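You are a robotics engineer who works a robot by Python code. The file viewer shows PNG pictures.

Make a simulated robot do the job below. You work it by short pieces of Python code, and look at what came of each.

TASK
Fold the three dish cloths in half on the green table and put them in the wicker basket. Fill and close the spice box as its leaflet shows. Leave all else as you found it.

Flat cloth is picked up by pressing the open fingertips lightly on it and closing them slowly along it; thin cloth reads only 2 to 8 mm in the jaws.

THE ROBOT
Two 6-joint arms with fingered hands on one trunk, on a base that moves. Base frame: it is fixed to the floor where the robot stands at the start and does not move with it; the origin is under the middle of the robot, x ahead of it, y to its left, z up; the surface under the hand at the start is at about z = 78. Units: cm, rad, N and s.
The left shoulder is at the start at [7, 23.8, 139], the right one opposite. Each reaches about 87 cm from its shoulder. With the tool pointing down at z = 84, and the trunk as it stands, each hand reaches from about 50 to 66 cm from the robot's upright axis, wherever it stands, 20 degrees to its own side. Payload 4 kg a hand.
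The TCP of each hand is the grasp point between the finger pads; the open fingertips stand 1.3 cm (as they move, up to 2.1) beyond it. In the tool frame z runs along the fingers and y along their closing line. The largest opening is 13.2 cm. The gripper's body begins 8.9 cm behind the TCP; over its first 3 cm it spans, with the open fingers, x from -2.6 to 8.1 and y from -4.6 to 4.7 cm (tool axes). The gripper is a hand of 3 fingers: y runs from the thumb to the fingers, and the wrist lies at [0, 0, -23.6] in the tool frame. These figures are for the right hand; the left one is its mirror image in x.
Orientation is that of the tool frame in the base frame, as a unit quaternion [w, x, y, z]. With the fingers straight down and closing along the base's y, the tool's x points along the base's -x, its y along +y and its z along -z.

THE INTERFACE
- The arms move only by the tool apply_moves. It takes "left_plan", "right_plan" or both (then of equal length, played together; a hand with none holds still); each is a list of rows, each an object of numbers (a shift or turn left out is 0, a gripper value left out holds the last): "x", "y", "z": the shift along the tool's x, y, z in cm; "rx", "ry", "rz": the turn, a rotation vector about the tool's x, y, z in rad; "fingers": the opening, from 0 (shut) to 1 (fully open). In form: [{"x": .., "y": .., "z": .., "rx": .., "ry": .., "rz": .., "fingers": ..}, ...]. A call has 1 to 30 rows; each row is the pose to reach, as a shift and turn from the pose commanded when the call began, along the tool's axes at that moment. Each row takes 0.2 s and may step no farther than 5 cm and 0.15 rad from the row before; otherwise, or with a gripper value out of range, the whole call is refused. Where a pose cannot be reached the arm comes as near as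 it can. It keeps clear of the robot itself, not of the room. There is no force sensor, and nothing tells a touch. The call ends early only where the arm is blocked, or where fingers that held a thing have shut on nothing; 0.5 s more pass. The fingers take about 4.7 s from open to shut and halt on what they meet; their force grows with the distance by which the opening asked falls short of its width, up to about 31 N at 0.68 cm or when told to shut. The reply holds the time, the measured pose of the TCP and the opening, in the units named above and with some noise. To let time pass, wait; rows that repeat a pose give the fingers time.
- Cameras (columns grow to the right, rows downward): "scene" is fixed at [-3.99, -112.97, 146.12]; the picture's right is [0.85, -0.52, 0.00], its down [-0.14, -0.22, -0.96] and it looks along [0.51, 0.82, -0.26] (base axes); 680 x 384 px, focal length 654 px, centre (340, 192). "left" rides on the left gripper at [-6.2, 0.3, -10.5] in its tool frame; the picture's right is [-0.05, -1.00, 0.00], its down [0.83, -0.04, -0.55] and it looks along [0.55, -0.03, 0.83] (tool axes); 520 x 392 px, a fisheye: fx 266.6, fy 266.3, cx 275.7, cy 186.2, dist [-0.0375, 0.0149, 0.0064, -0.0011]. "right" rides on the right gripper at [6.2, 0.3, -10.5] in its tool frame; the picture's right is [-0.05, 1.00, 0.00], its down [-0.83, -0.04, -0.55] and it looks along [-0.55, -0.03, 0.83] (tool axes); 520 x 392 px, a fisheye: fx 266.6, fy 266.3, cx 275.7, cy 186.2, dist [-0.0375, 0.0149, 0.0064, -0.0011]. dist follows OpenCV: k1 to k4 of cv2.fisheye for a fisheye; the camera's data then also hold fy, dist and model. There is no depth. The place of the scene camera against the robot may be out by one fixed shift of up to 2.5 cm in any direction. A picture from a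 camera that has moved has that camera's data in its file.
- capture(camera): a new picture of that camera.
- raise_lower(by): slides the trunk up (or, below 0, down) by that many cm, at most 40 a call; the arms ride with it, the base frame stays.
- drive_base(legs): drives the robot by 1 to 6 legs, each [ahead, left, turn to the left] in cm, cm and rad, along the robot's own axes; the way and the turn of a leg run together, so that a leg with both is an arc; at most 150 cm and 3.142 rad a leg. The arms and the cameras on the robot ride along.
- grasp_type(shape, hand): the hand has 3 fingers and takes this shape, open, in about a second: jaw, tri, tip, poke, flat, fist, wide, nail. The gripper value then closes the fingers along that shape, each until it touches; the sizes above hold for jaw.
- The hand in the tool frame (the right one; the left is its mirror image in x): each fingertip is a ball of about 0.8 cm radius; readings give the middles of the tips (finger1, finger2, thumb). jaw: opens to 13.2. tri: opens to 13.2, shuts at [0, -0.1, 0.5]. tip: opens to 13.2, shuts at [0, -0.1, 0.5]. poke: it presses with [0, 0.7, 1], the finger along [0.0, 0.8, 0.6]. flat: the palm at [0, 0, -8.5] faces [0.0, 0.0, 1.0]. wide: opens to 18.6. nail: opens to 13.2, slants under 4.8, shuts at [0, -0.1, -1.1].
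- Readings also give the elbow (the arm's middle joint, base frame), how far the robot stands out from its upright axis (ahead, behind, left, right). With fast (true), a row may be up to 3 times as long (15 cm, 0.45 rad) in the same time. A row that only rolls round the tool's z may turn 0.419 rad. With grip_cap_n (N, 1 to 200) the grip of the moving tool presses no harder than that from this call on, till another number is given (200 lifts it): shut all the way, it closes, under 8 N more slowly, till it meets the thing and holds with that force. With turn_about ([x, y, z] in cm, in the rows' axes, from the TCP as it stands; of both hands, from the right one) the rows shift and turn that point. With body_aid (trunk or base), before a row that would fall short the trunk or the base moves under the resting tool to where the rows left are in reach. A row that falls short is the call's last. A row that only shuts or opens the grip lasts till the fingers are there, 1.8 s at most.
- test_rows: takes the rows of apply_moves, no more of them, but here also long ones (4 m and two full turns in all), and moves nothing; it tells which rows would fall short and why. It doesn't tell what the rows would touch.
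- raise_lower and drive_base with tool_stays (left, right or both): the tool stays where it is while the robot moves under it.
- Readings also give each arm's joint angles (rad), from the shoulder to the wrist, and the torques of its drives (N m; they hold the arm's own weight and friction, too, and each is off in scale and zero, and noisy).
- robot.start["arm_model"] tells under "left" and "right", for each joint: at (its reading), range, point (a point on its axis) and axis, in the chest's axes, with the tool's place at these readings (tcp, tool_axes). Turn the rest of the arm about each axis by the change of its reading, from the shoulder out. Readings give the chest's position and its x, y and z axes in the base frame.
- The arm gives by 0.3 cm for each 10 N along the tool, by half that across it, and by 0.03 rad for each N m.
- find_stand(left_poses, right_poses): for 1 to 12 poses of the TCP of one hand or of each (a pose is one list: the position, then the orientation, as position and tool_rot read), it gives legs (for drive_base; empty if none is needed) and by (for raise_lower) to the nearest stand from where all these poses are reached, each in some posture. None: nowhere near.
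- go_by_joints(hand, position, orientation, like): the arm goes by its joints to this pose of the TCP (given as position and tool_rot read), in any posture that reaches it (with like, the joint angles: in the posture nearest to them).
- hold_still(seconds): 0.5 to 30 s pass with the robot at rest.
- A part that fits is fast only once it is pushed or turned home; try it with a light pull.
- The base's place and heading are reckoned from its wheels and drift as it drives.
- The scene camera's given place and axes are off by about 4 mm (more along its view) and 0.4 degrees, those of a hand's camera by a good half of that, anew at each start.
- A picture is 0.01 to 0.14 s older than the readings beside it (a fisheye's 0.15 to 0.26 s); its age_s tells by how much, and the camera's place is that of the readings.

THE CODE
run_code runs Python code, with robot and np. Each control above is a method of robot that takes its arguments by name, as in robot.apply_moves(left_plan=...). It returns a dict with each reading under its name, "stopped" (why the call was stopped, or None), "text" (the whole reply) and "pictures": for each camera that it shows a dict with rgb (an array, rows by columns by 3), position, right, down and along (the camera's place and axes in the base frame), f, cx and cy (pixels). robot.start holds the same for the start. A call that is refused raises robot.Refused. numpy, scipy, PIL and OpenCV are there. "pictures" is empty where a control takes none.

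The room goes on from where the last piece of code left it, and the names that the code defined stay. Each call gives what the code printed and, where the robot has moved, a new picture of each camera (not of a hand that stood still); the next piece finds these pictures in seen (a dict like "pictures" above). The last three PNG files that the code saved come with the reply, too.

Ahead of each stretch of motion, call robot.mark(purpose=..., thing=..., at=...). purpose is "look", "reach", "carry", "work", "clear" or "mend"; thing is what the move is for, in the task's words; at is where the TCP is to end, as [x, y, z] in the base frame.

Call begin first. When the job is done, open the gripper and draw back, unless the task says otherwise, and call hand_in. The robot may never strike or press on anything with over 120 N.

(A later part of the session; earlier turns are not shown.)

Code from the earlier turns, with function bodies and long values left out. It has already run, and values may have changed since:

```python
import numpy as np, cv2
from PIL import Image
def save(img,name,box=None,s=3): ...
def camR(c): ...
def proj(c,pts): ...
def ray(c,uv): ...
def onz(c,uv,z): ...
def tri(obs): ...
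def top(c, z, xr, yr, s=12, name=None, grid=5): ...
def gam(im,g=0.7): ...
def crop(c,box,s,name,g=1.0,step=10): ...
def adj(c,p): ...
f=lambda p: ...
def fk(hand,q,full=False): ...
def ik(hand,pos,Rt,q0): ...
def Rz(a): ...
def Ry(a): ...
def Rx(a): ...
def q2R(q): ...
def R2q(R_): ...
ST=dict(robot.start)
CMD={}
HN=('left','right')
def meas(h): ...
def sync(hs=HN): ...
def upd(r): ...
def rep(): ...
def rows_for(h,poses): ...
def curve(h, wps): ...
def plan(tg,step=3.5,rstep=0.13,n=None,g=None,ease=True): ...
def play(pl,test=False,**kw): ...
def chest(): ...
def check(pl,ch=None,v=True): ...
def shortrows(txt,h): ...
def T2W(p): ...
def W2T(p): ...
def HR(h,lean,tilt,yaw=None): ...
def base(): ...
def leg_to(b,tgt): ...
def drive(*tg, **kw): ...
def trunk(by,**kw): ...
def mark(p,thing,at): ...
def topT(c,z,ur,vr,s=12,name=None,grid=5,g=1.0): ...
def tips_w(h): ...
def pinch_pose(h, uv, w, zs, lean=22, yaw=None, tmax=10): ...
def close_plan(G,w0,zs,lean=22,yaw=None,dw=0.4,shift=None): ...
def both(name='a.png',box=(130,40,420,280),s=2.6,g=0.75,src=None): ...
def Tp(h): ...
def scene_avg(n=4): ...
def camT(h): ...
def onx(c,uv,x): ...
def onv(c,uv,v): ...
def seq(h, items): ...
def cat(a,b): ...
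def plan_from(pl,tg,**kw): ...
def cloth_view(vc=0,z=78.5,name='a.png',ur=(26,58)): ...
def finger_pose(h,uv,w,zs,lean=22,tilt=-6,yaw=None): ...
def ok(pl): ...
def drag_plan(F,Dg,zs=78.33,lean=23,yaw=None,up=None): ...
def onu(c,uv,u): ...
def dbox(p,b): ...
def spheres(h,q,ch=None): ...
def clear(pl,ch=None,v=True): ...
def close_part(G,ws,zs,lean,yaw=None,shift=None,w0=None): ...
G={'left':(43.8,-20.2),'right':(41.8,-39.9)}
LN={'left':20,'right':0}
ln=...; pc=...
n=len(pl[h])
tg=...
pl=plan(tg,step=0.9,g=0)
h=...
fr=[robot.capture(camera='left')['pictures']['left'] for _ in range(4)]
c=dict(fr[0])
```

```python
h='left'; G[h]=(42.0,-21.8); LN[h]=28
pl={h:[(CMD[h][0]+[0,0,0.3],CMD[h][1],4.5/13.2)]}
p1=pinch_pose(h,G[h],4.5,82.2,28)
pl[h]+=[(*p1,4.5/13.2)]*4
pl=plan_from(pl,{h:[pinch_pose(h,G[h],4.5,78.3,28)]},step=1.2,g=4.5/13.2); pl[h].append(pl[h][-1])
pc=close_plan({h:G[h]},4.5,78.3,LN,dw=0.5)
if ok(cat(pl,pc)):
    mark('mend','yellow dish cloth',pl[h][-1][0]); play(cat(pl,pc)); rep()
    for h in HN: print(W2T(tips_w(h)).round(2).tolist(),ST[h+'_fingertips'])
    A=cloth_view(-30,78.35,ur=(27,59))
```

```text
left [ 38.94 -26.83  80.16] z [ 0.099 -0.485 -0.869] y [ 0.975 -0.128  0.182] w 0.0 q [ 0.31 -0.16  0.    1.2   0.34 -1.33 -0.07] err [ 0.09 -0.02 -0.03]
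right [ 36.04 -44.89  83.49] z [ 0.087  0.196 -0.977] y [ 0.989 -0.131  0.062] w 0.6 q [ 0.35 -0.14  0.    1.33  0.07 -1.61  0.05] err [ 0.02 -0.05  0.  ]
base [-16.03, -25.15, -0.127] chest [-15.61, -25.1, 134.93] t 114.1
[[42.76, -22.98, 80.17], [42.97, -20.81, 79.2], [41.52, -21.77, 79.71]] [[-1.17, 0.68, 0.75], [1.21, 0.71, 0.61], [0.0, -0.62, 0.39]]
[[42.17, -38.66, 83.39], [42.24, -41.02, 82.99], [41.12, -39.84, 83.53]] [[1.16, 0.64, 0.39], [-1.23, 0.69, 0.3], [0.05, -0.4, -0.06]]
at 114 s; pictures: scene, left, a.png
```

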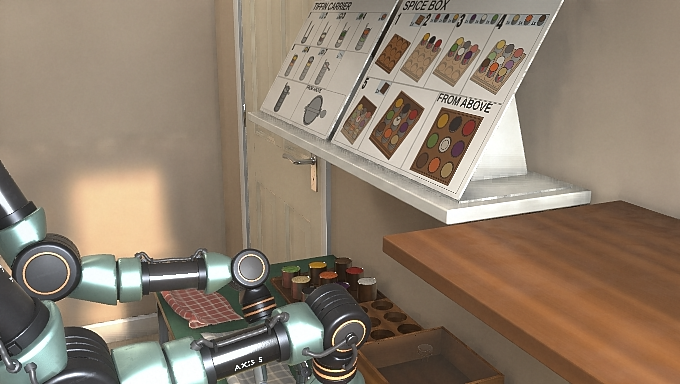

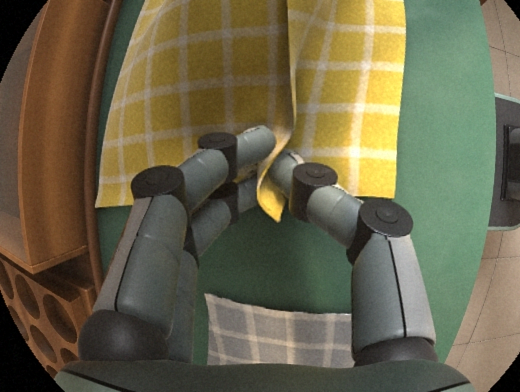

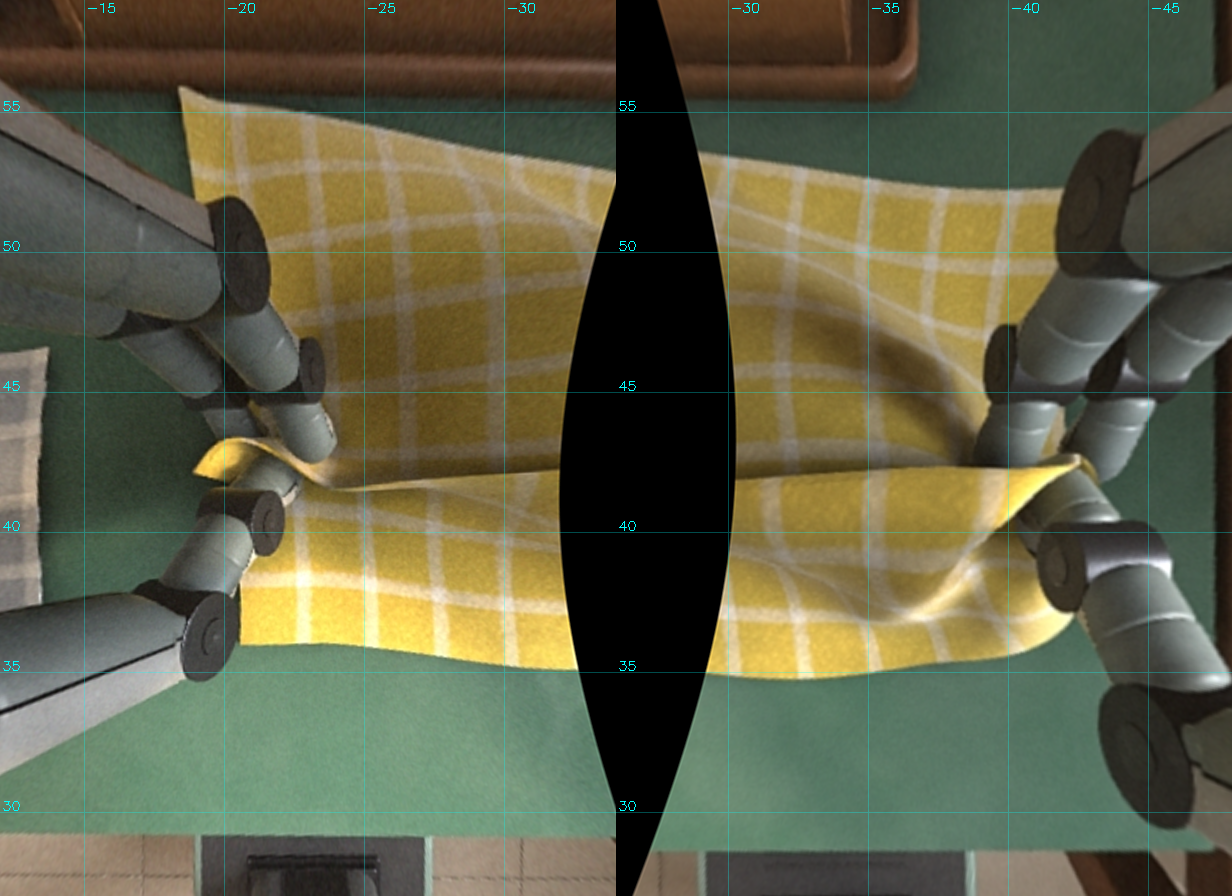

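```python
V={'left':Tp('left')[1]+2.2,'right':Tp('right')[1]+2.0}; print(V,Tp('left'),Tp('right'))
def mk(top_u,tl):
    way=[(40.5,86,8,(30,16),-1.3),(36.5,91,10,(32,22),-0.3),(top_u,95.5,tl,(34,23),0),(top_u+2,92.7,tl-3,(34,23),0),(41.5,86,5,(32,20),0),(48.3,80.7,0,(28,14),0)]
    tg={h:[(T2W([u,V[h]+dv,z]),HR(h,l[i],t)) for u,z,t,l,dv in way] for i,h in enumerate(HN)}
    return plan(tg,step=2.0,g=0)
pl=mk(32,14); clear(pl); good=ok(pl); print(good)
```

```text
{'left': np.float64(-19.384043081118495), 'right': np.float64(-37.82731753253397)} [ 41.97871216 -21.58404308  80.18764467] [ 41.49518982 -39.82731753  83.49      ]
left 33 worst [0.004 0.   ] min [ 0.02 -0.16  0.    0.38  0.34 -1.79 -0.11] max [ 0.83 -0.09  0.    2.01  0.48 -1.21  0.07]
right 33 worst [0.005 0.   ] min [ 0.02 -0.18  0.    0.59  0.08 -1.86  0.03] max [ 0.75 -0.12  0.    2.08  0.26 -1.32  0.05]
{('left', 'white'): 10.7, ('right', 'wood'): 5.0, ('right', 'white'): 9.6}
True
at 114 s; pictures: scene
```

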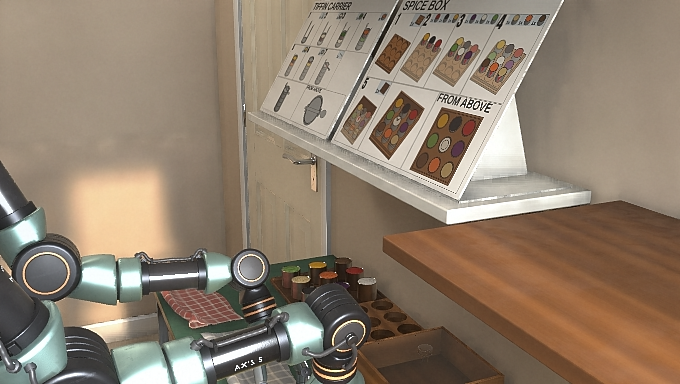

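```python
mark('work','yellow dish cloth',pl['right'][-1][0]); play(pl); rep()
for h in HN: print(W2T(tips_w(h)).round(2).tolist(),ST[h+'_fingertips'])
A=cloth_view(-28.5,78.4,ur=(26,58))
```

```text
STOPPED: stopped in row 13 (left hand): the arm was blocked; the commanded pose is now the measured one
time_s: 121.2
left_position: [42.86, -25.35, 85.93]
left_tool_rot: [0.178, 0.729, 0.632, -0.19]
left_grip_width: 0.0
left_shape: jaw
left_fingertips: [[-1.28, 0.49, 0.53], [1.22, -0.2, 0.07], [0.06, -0.8, 0.53]]
left_joint angles: [0.564, -0.091, 0.0, 1.002, 0.45, -1.531, 0.021]
left_joint torques: [10.1, 1.7, 0.67, 3.21, -1.58, 2.46, -0.13]
left_elbow: [13.0, -7.7, 109.5]
right_position: [40.01, -43.56, 84.52]
right_tool_rot: [-0.09, 0.734, 0.66, 0.13]
right_grip_width: 0.76
right_shape: jaw
right_fingertips: [[1.29, -0.06, -0.15], [-1.25, 0.64, 0.27], [0.03, -0.64, 0.02]]
right_joint angles: [0.518, -0.105, 0.0, 1.093, 0.222, -1.562, 0.033]
right_joint torques: [10.88, -1.93, -0.42, 4.15, -0.15, 1.36, 0.03]
right_elbow: [6.7, -48.5, 108.7]
left joints allow a turn about the tool's z of: [2.967, -2.967]
right joints allow a turn about the tool's z of: [2.967, -2.967]
trunk travel left (down, up): [-79.6, 14.4]
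robot x, y, heading: [-15.98, -24.8, -0.123]
stands out: [63.0, 26.0, 30.0, 30.0]
chest position: [-15.91, -25.13, 134.85]
chest axes: [[0.9921, -0.1258, -0.0003], [0.1258, 0.9921, 0.0005], [0.0002, -0.0005, 1.0]]
stopped in row 13 (left hand): the arm was blocked; the commanded pose is now the measured one
left [ 42.86 -25.35  85.93] z [-0.052 -0.5   -0.864] y [ 0.99  -0.137  0.019] w 0.0 q [ 0.56 -0.09  0.    1.    0.45 -1.53  0.02] err [0. 0. 0.]
right [ 40.01 -43.56  84.52] z [ 0.072  0.304 -0.95 ] y [ 0.993 -0.112  0.04 ] w 0.76 q [ 0.52 -0.1   0.    1.09  0.22 -1.56  0.03] err [0. 0. 0.]
base [-15.98, -24.8, -0.123] chest [-15.91, -25.13, 134.85] t 121.2
[[46.24, -21.0, 86.12], [45.59, -18.6, 85.25], [44.98, -19.83, 85.43]] [[-1.28, 0.49, 0.53], [1.22, -0.2, 0.07], [0.06, -0.8, 0.53]]
[[45.19, -36.87, 85.06], [45.97, -39.14, 83.9], [44.65, -38.02, 84.49]] [[1.29, -0.06, -0.15], [-1.25, 0.64, 0.27], [0.03, -0.64, 0.02]]
at 121 s; pictures: scene, right, left, a.png
```

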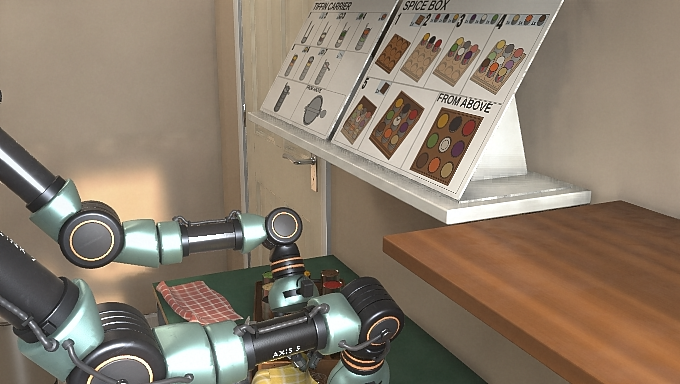

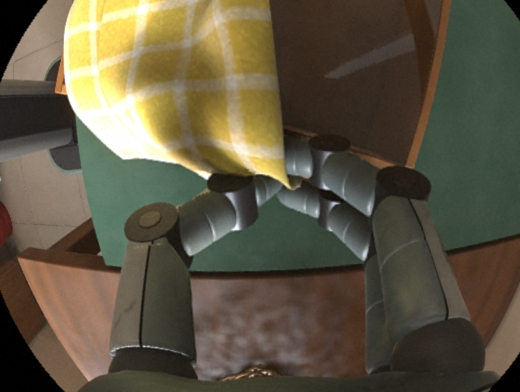

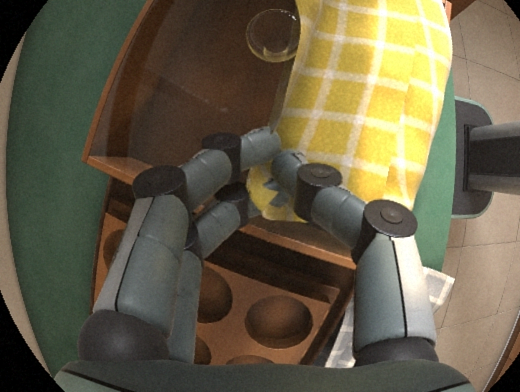

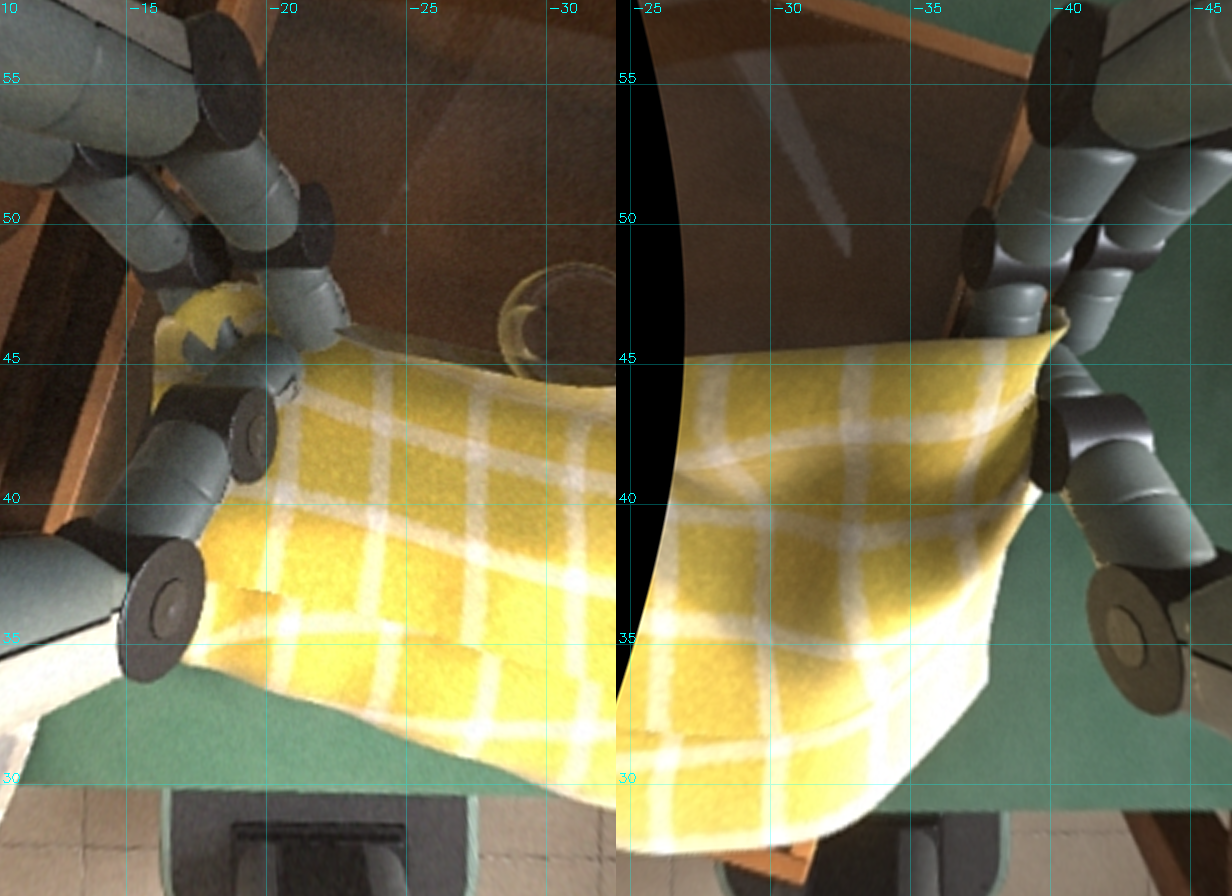

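```python
c=scene_avg(); crop(c,(150,230,480,384),4.5,'a.png',0.75,20)
save(gam(A['left']['rgb'],0.7),'b.png',None,2.7); save(gam(A['right']['rgb'],0.7),'c.png',None,2.7)
```

```text
at 122 s; pictures: a.png, b.png, c.png
```

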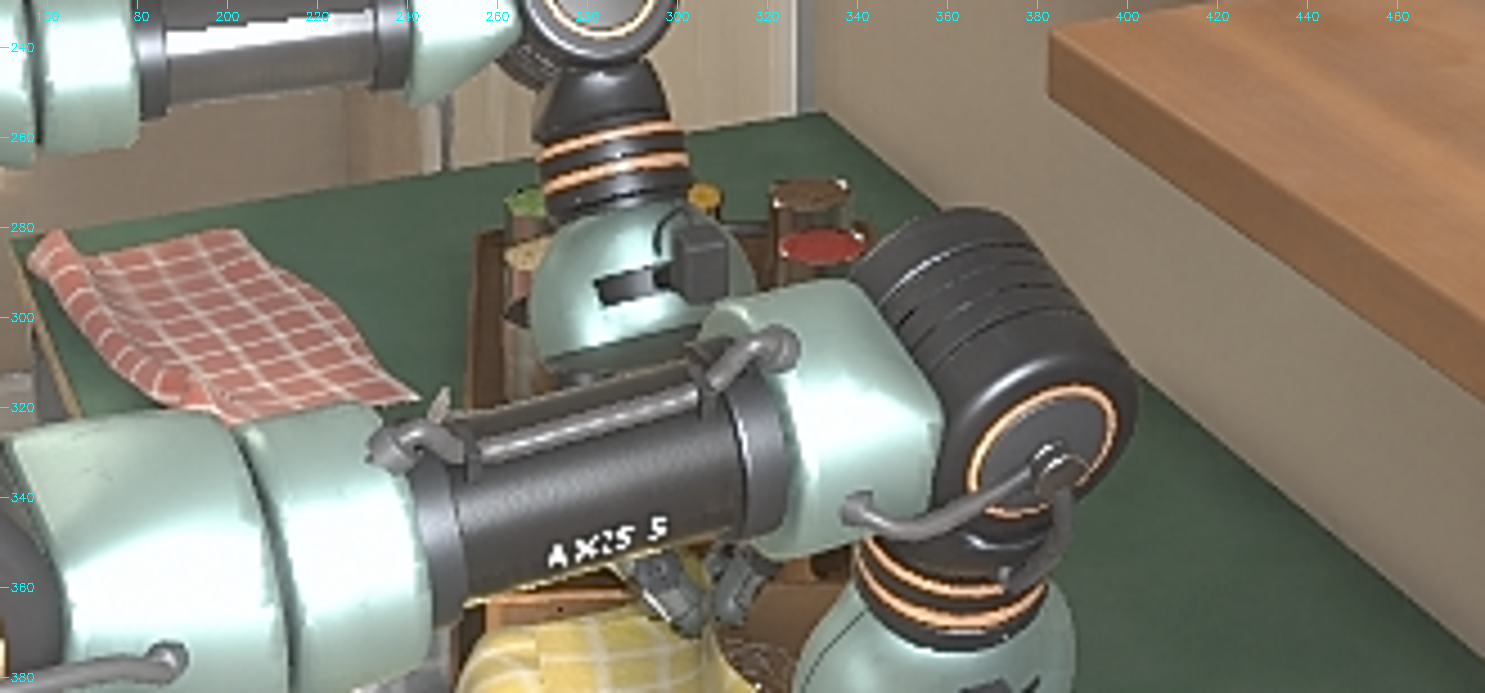

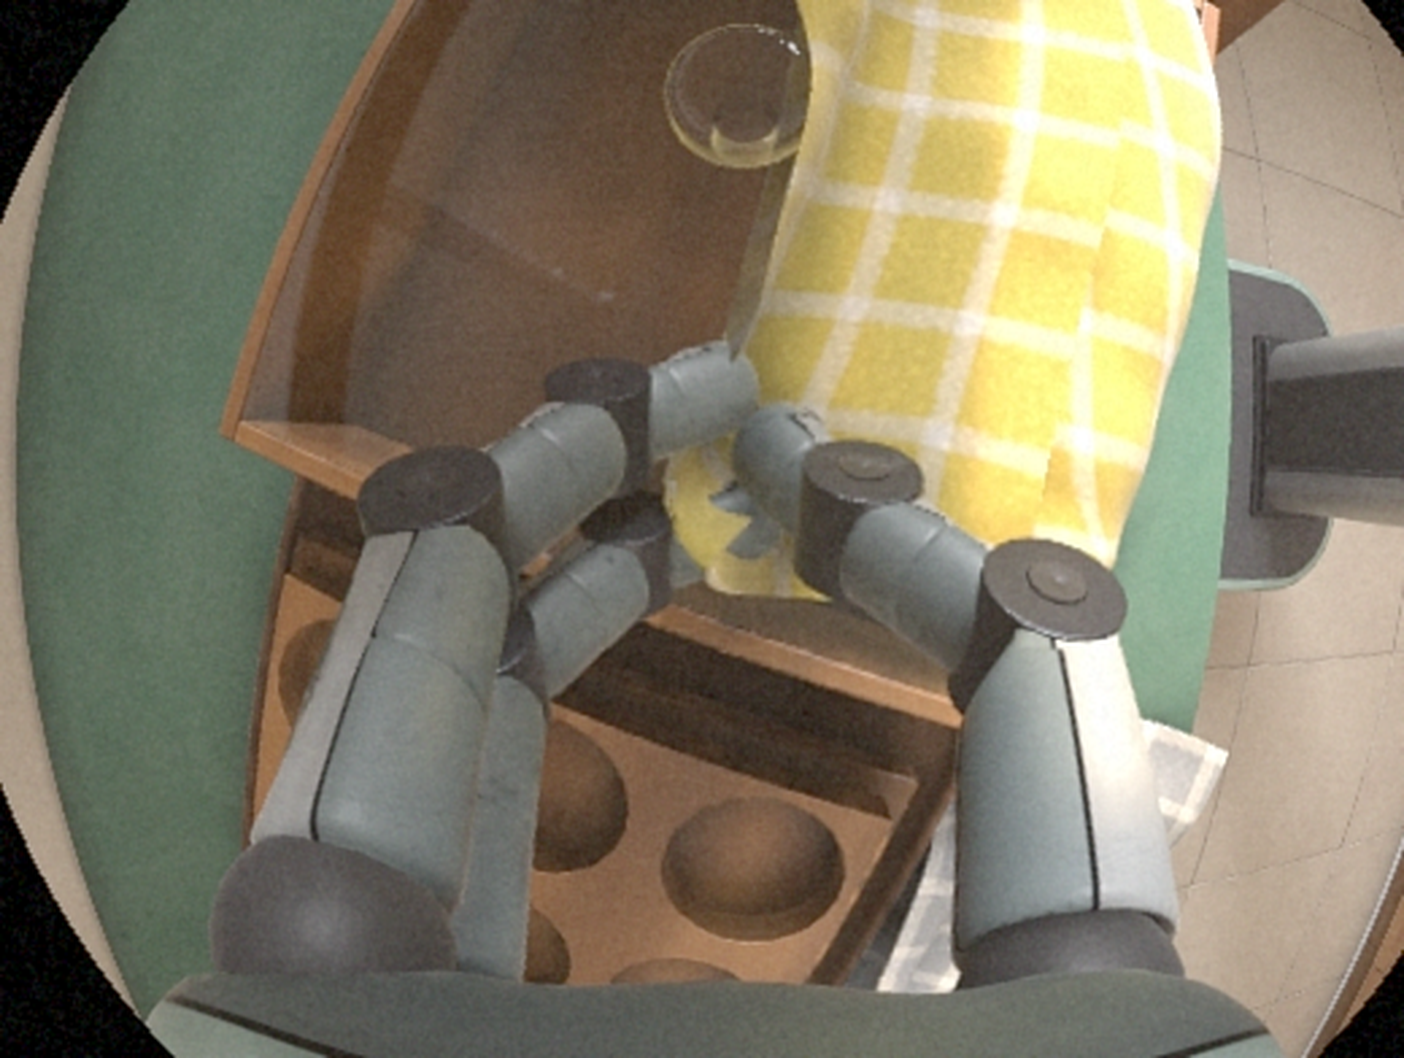

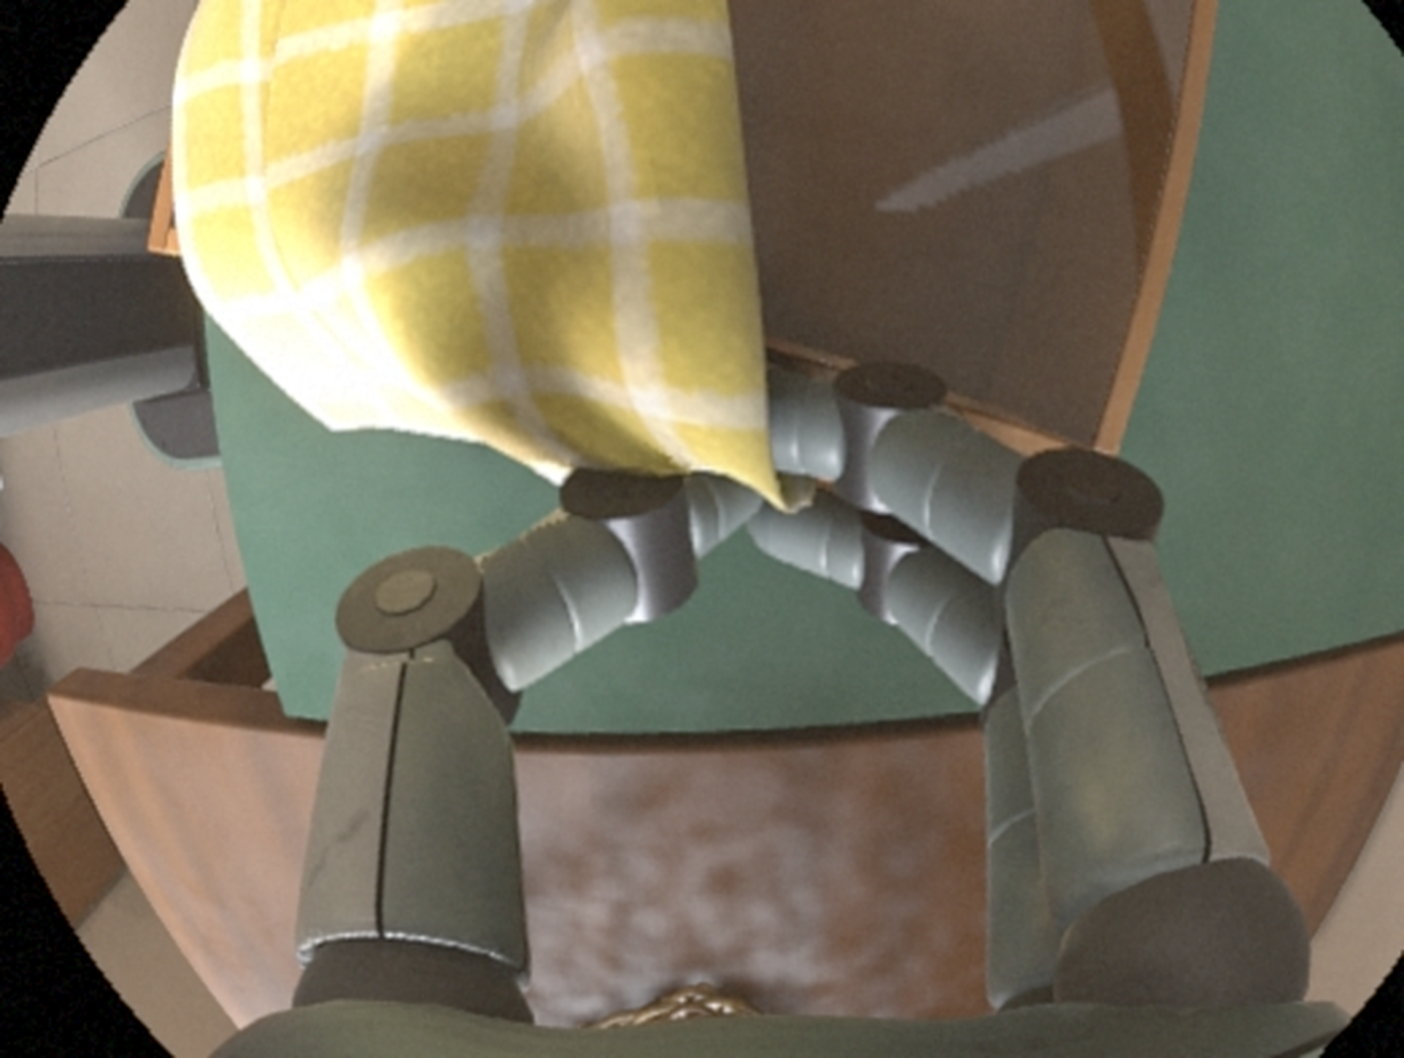

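```python
sync()
tg={h:[(T2W([44,V[h],88.5]),HR(h,(31,19)[i],4)),(T2W([37,V[h],89]),HR(h,(33,22)[i],6)),(T2W([31,V[h],87.5]),HR(h,(34,23)[i],4))] for i,h in enumerate(HN)}
pl=plan(tg,step=1.3,g=0); clear(pl)
if ok(pl):
    mark('mend','yellow dish cloth',pl['right'][-1][0]); play(pl); rep()
    A={h:robot.capture(camera=h)['pictures'][h] for h in HN}
    save(gam(A['left']['rgb'],0.7),'a.png',None,2.7); crop(scene_avg(),(150,230,480,384),4.5,'b.png',0.75,20)
```

```text
left 20 worst [0.004 0.   ] min [ 0.03 -0.11  0.    1.01  0.45 -1.71  0.02] max [ 0.56 -0.09  0.    1.76  0.49 -1.54  0.07]
right 20 worst [0.005 0.   ] min [ 0.03 -0.13  0.    1.1   0.22 -1.78  0.04] max [ 0.52 -0.11  0.    1.82  0.28 -1.57  0.07]
{('left', 'white'): 8.8, ('right', 'wood'): 1.9, ('right', 'white'): 9.0}
left [ 28.29 -23.15  86.64] z [-0.001 -0.565 -0.825] y [ 0.988 -0.126  0.085] w 0.0 q [ 0.01 -0.1   0.    1.75  0.5  -1.67  0.04] err [ 0.04  0.07 -0.86]
right [ 25.74 -41.28  86.92] z [ 0.114  0.373 -0.921] y [ 0.989 -0.126  0.071] w 0.55 q [ 0.02 -0.14  0.    1.82  0.26 -1.76  0.04] err [-0.13  0.22 -0.58]
base [-15.95, -24.95, -0.126] chest [-15.81, -25.09, 134.93] t 127.0
at 127 s; pictures: scene, right, left, a.png, b.png
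```

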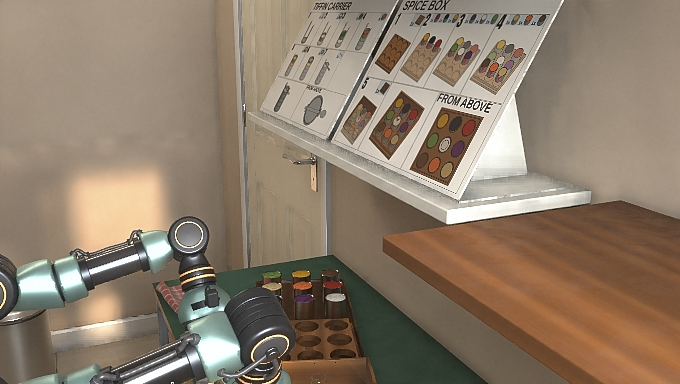

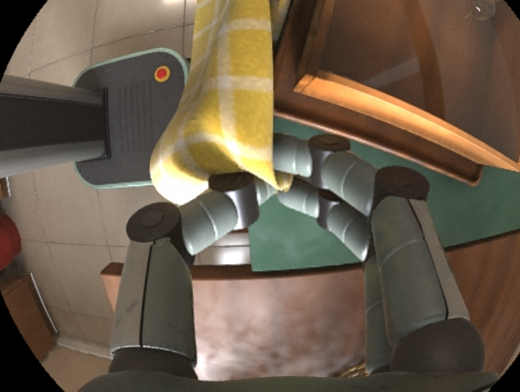

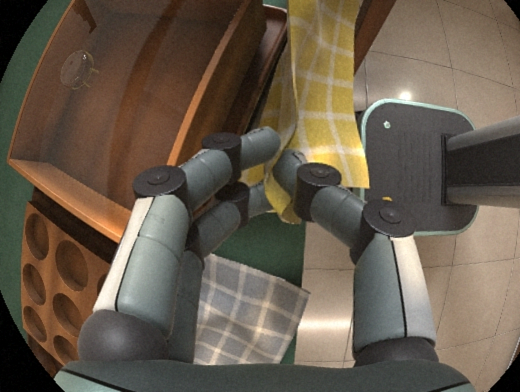

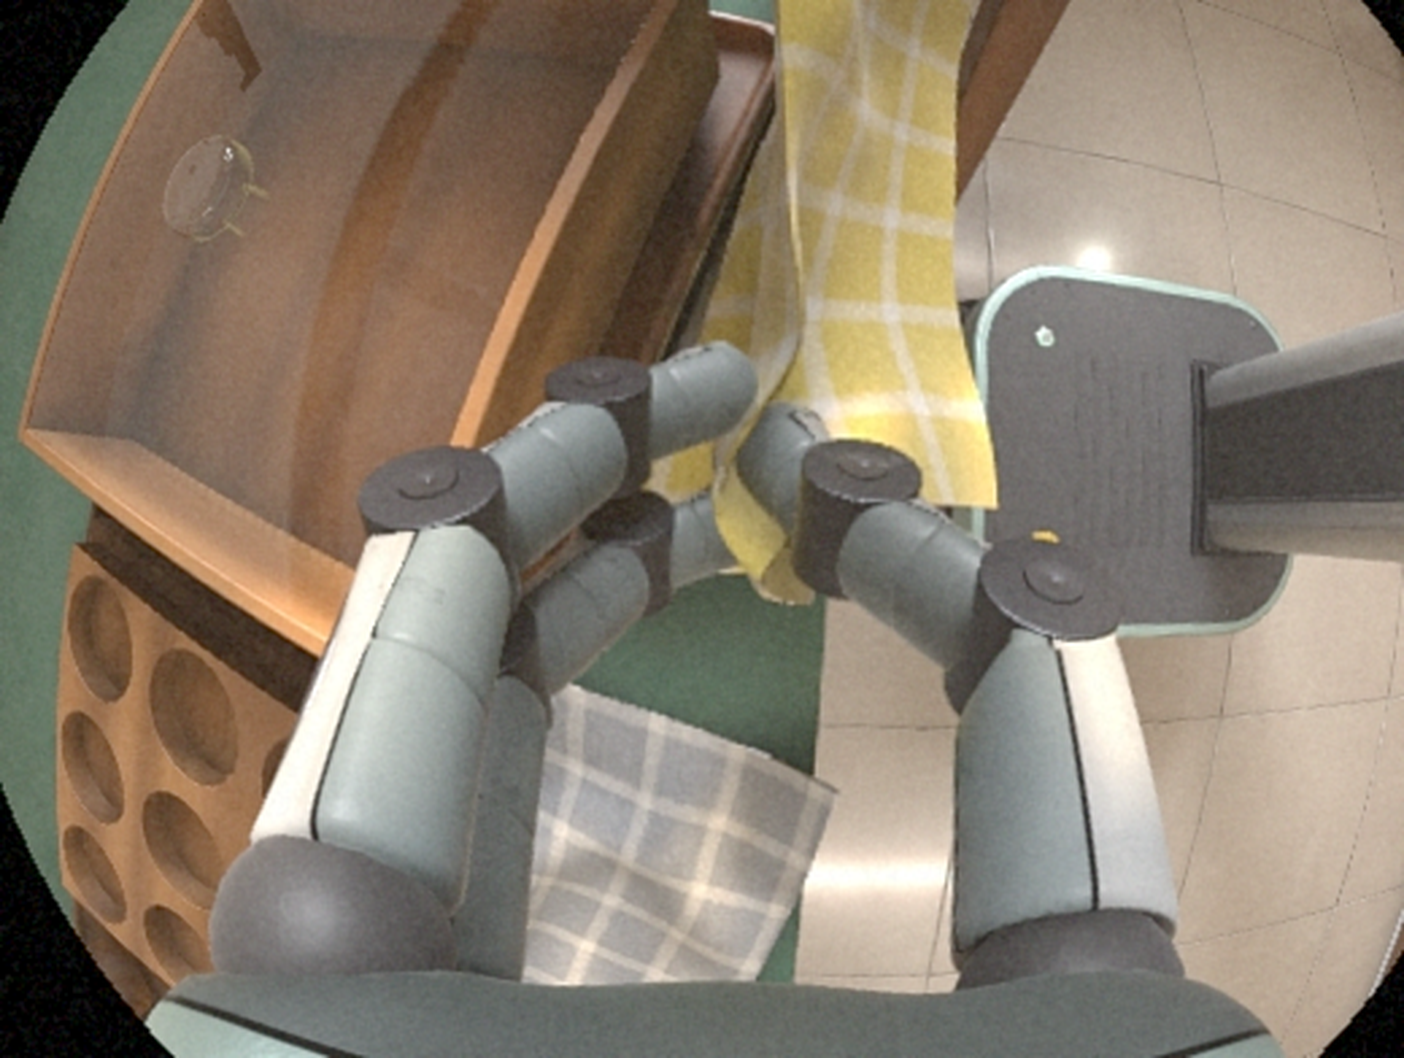

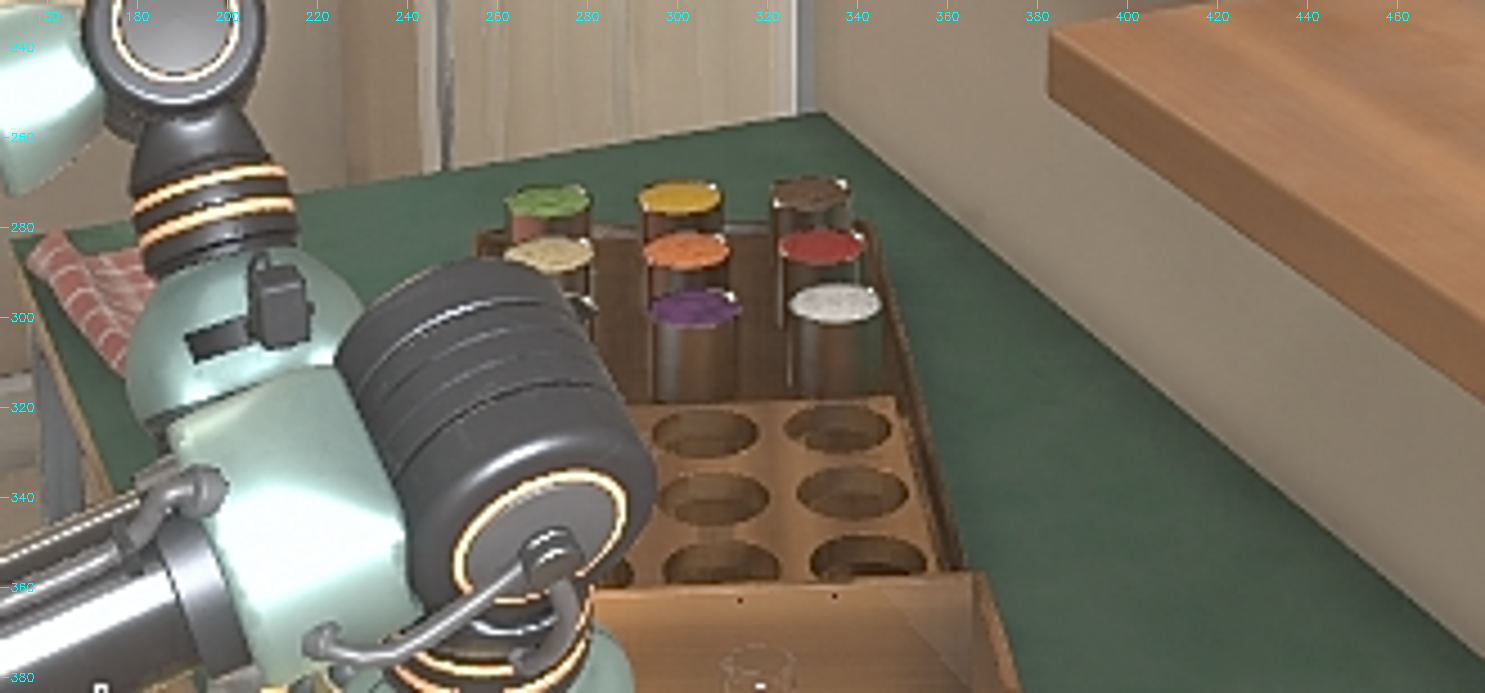

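```python
sync()
def two_top(z,ur,vr,s,name,A):
    a=topT(A['left'],z,ur,vr,s,None,5,0.7); b=topT(A['right'],z,ur,vr,s,None,5,0.7)
    Image.fromarray(np.hstack([a,b])).save(name)
two_top(79.5,(20,70),(-45,5),14,'a.png',A)
mark('mend','yellow dish cloth',T2W(Tp('right')+[-4.5,0,0]))
b=base(); bt=W2T([b[0],b[1],0]); drive((bt[0]-4.5,bt[1],0)); rep()
print(ST['left_joint torques'],ST['left_fingertips'])
A={h:robot.capture(camera=h)['pictures'][h] for h in HN}
two_top(79.5,(20,70),(-45,5),14,'b.png',A)
save(gam(A['left']['rgb'],0.7),'c.png',None,2.7)
```

```text
base T [-17.14 -26.77] -0.16
left [ 23.44 -22.7   86.68] z [-0.003 -0.565 -0.825] y [ 0.988 -0.131  0.086] w 0.0 q [ 0.01 -0.1   0.    1.75  0.5  -1.67  0.04] err [0. 0. 0.]
right [ 20.79 -40.81  86.96] z [ 0.115  0.372 -0.921] y [ 0.989 -0.129  0.071] w 0.55 q [ 0.02 -0.14  0.    1.82  0.26 -1.76  0.04] err [0. 0. 0.]
base [-20.45, -24.34, -0.132] chest [-20.71, -24.44, 134.93] t 128.5
[6.78, -1.28, 0.25, 5.59, 0.23, 0.24, 0.0] [[-1.28, 0.49, 0.53], [1.17, -0.11, 0.24], [0.06, -0.8, 0.53]]
at 128 s; pictures: scene, right, left, a.png, b.png, c.png
```

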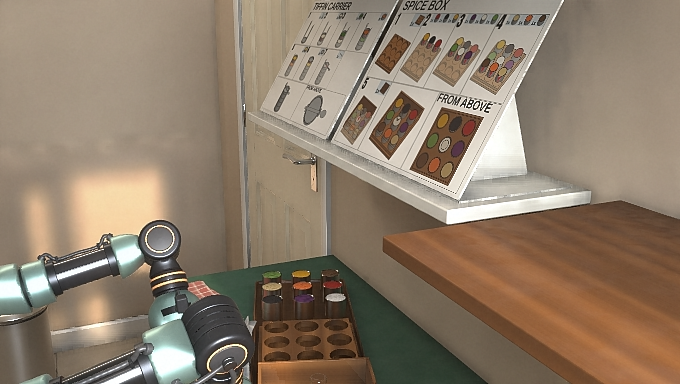

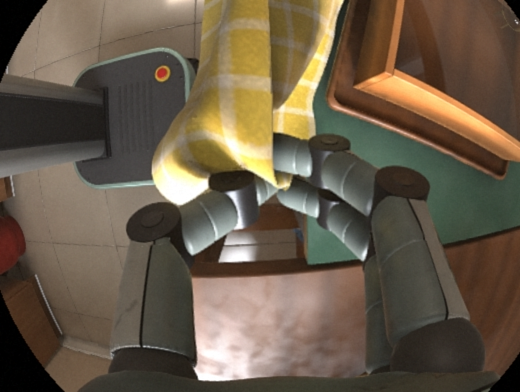

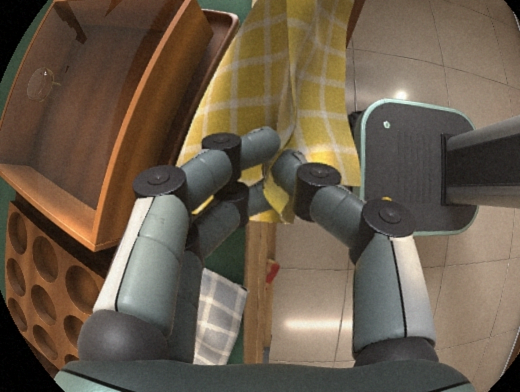

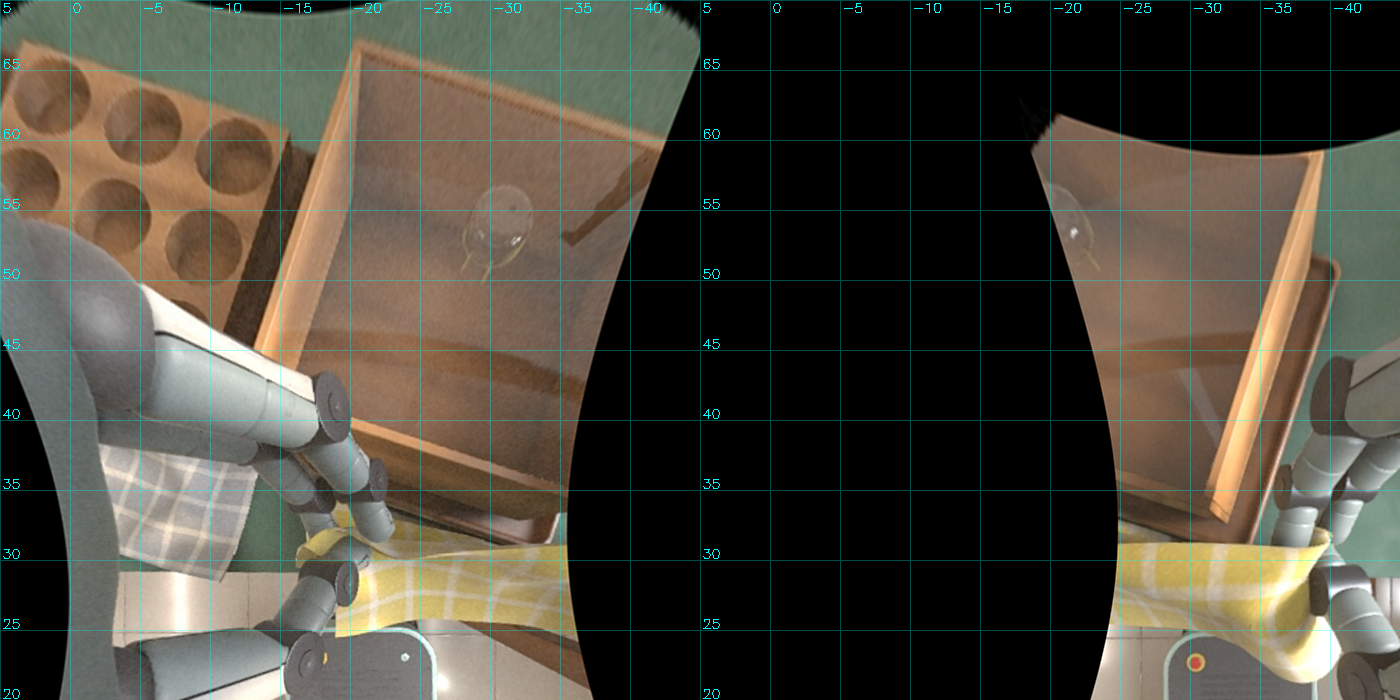

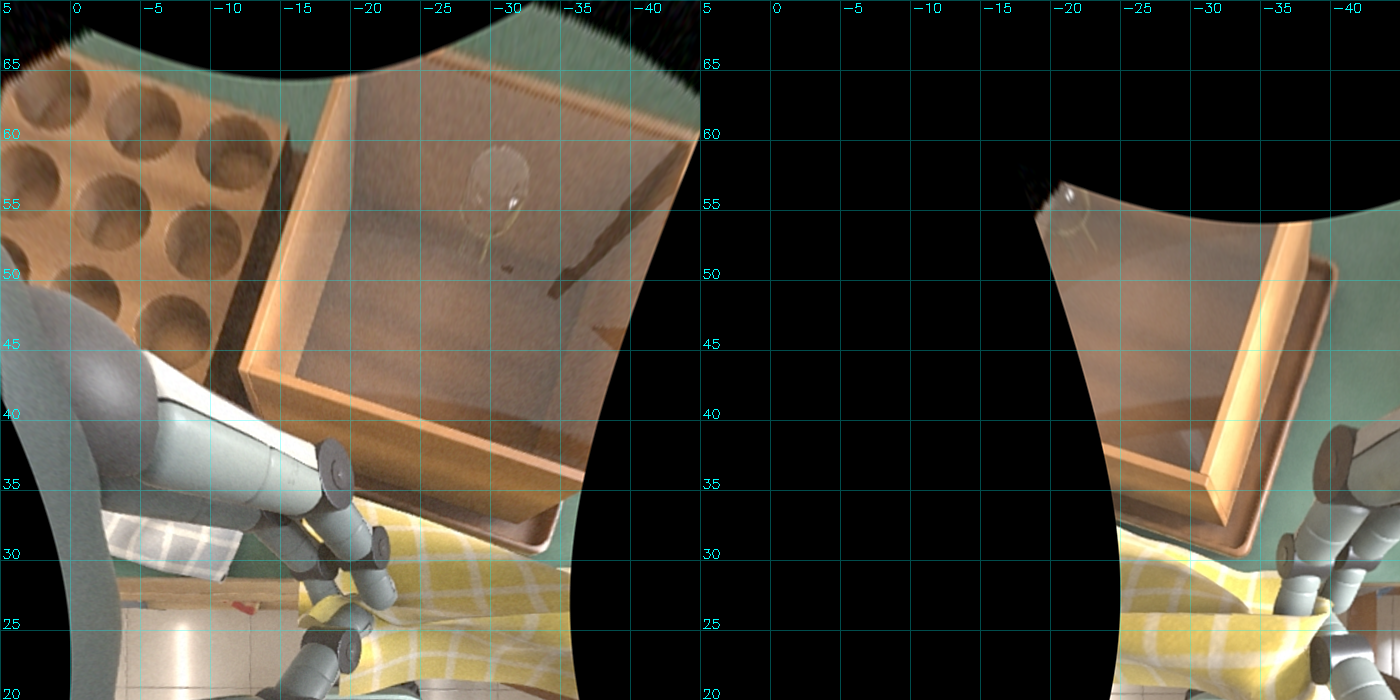

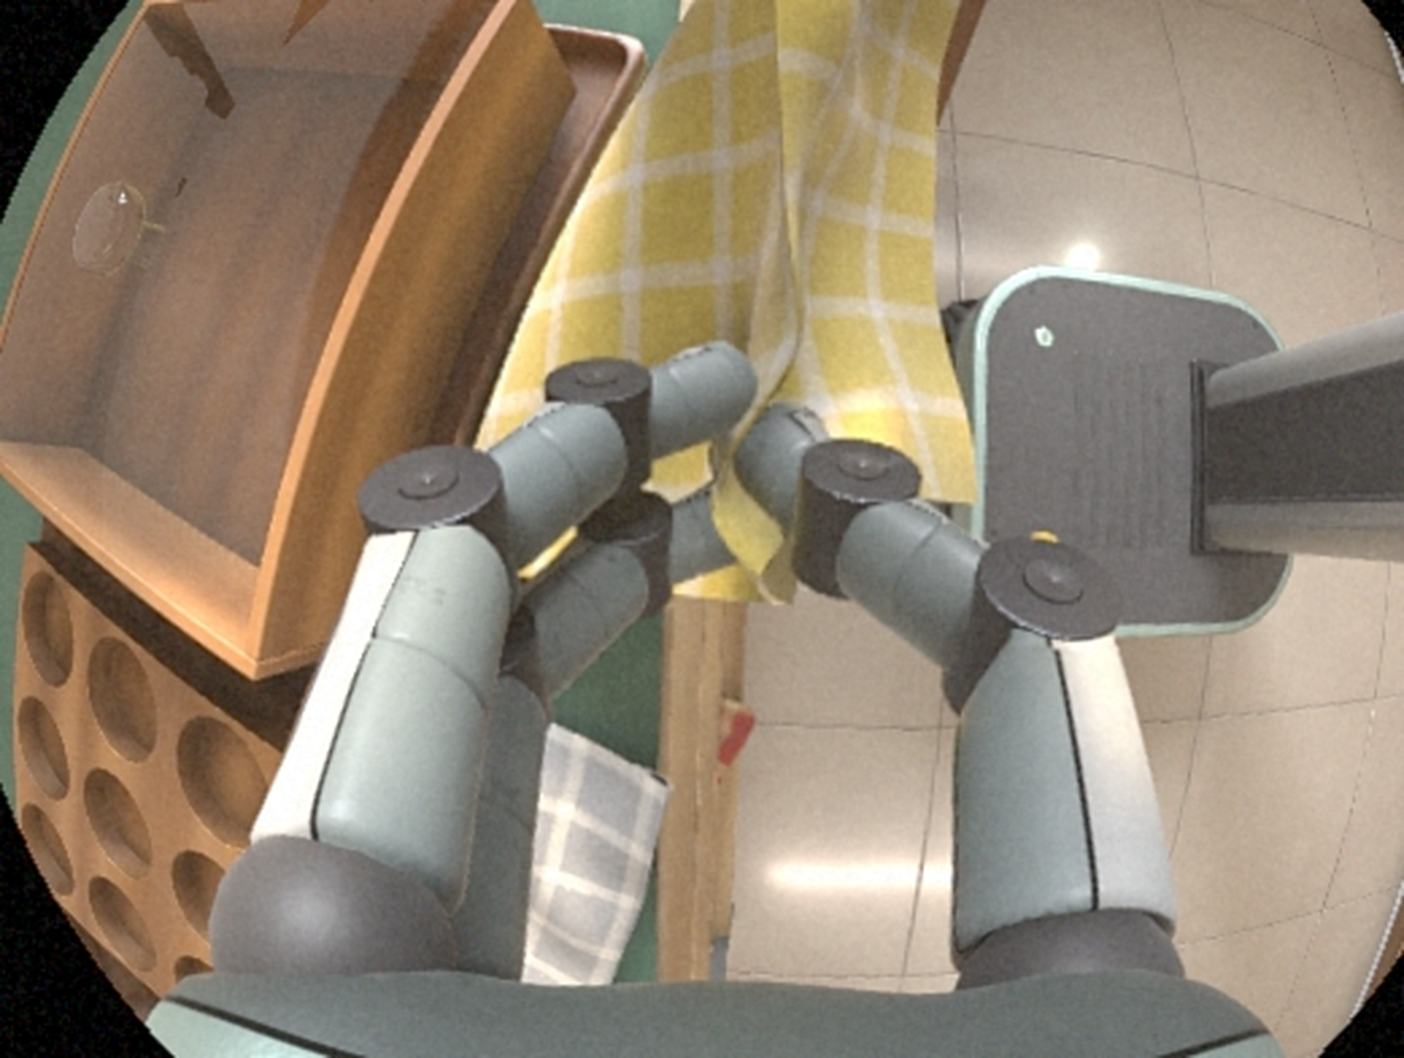

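```python
mark('mend','yellow dish cloth',T2W(Tp('right')+[0,7,0]))
b=base(); bt=W2T([b[0],b[1],0]); drive((bt[0],bt[1]+7.5,0)); rep()
def avg(h,n=3):
    fr=[robot.capture(camera=h)['pictures'][h] for _ in range(n)]
    c=dict(fr[0]); c['rgb']=np.mean([f['rgb'].astype(float) for f in fr],0).astype(np.uint8); return c
A={h:avg(h) for h in HN}
two_top(79,(20,70),(-45,5),14,'a.png',A)
crop(A['left'],(120,20,340,220),5.5,'b.png',0.7,20); crop(A['right'],(230,0,450,200),5.5,'c.png',0.7,20);
```

```text
base T [-17.49 -19.51] 0.18
left [ 24.58 -15.01  86.79] z [ 0.001 -0.567 -0.823] y [ 0.988 -0.125  0.088] w 0.0 q [ 0.01 -0.1   0.    1.76  0.5  -1.67  0.04] err [0. 0. 0.]
right [ 21.99 -33.18  86.9 ] z [ 0.113  0.371 -0.922] y [ 0.99  -0.126  0.07 ] w 0.55 q [ 0.02 -0.14  0.    1.83  0.25 -1.77  0.04] err [0. 0. 0.]
base [-19.86, -17.09, -0.126] chest [-19.48, -16.97, 134.93] t 130.1
at 130 s; pictures: scene, right, left, a.png, b.png, c.png
```

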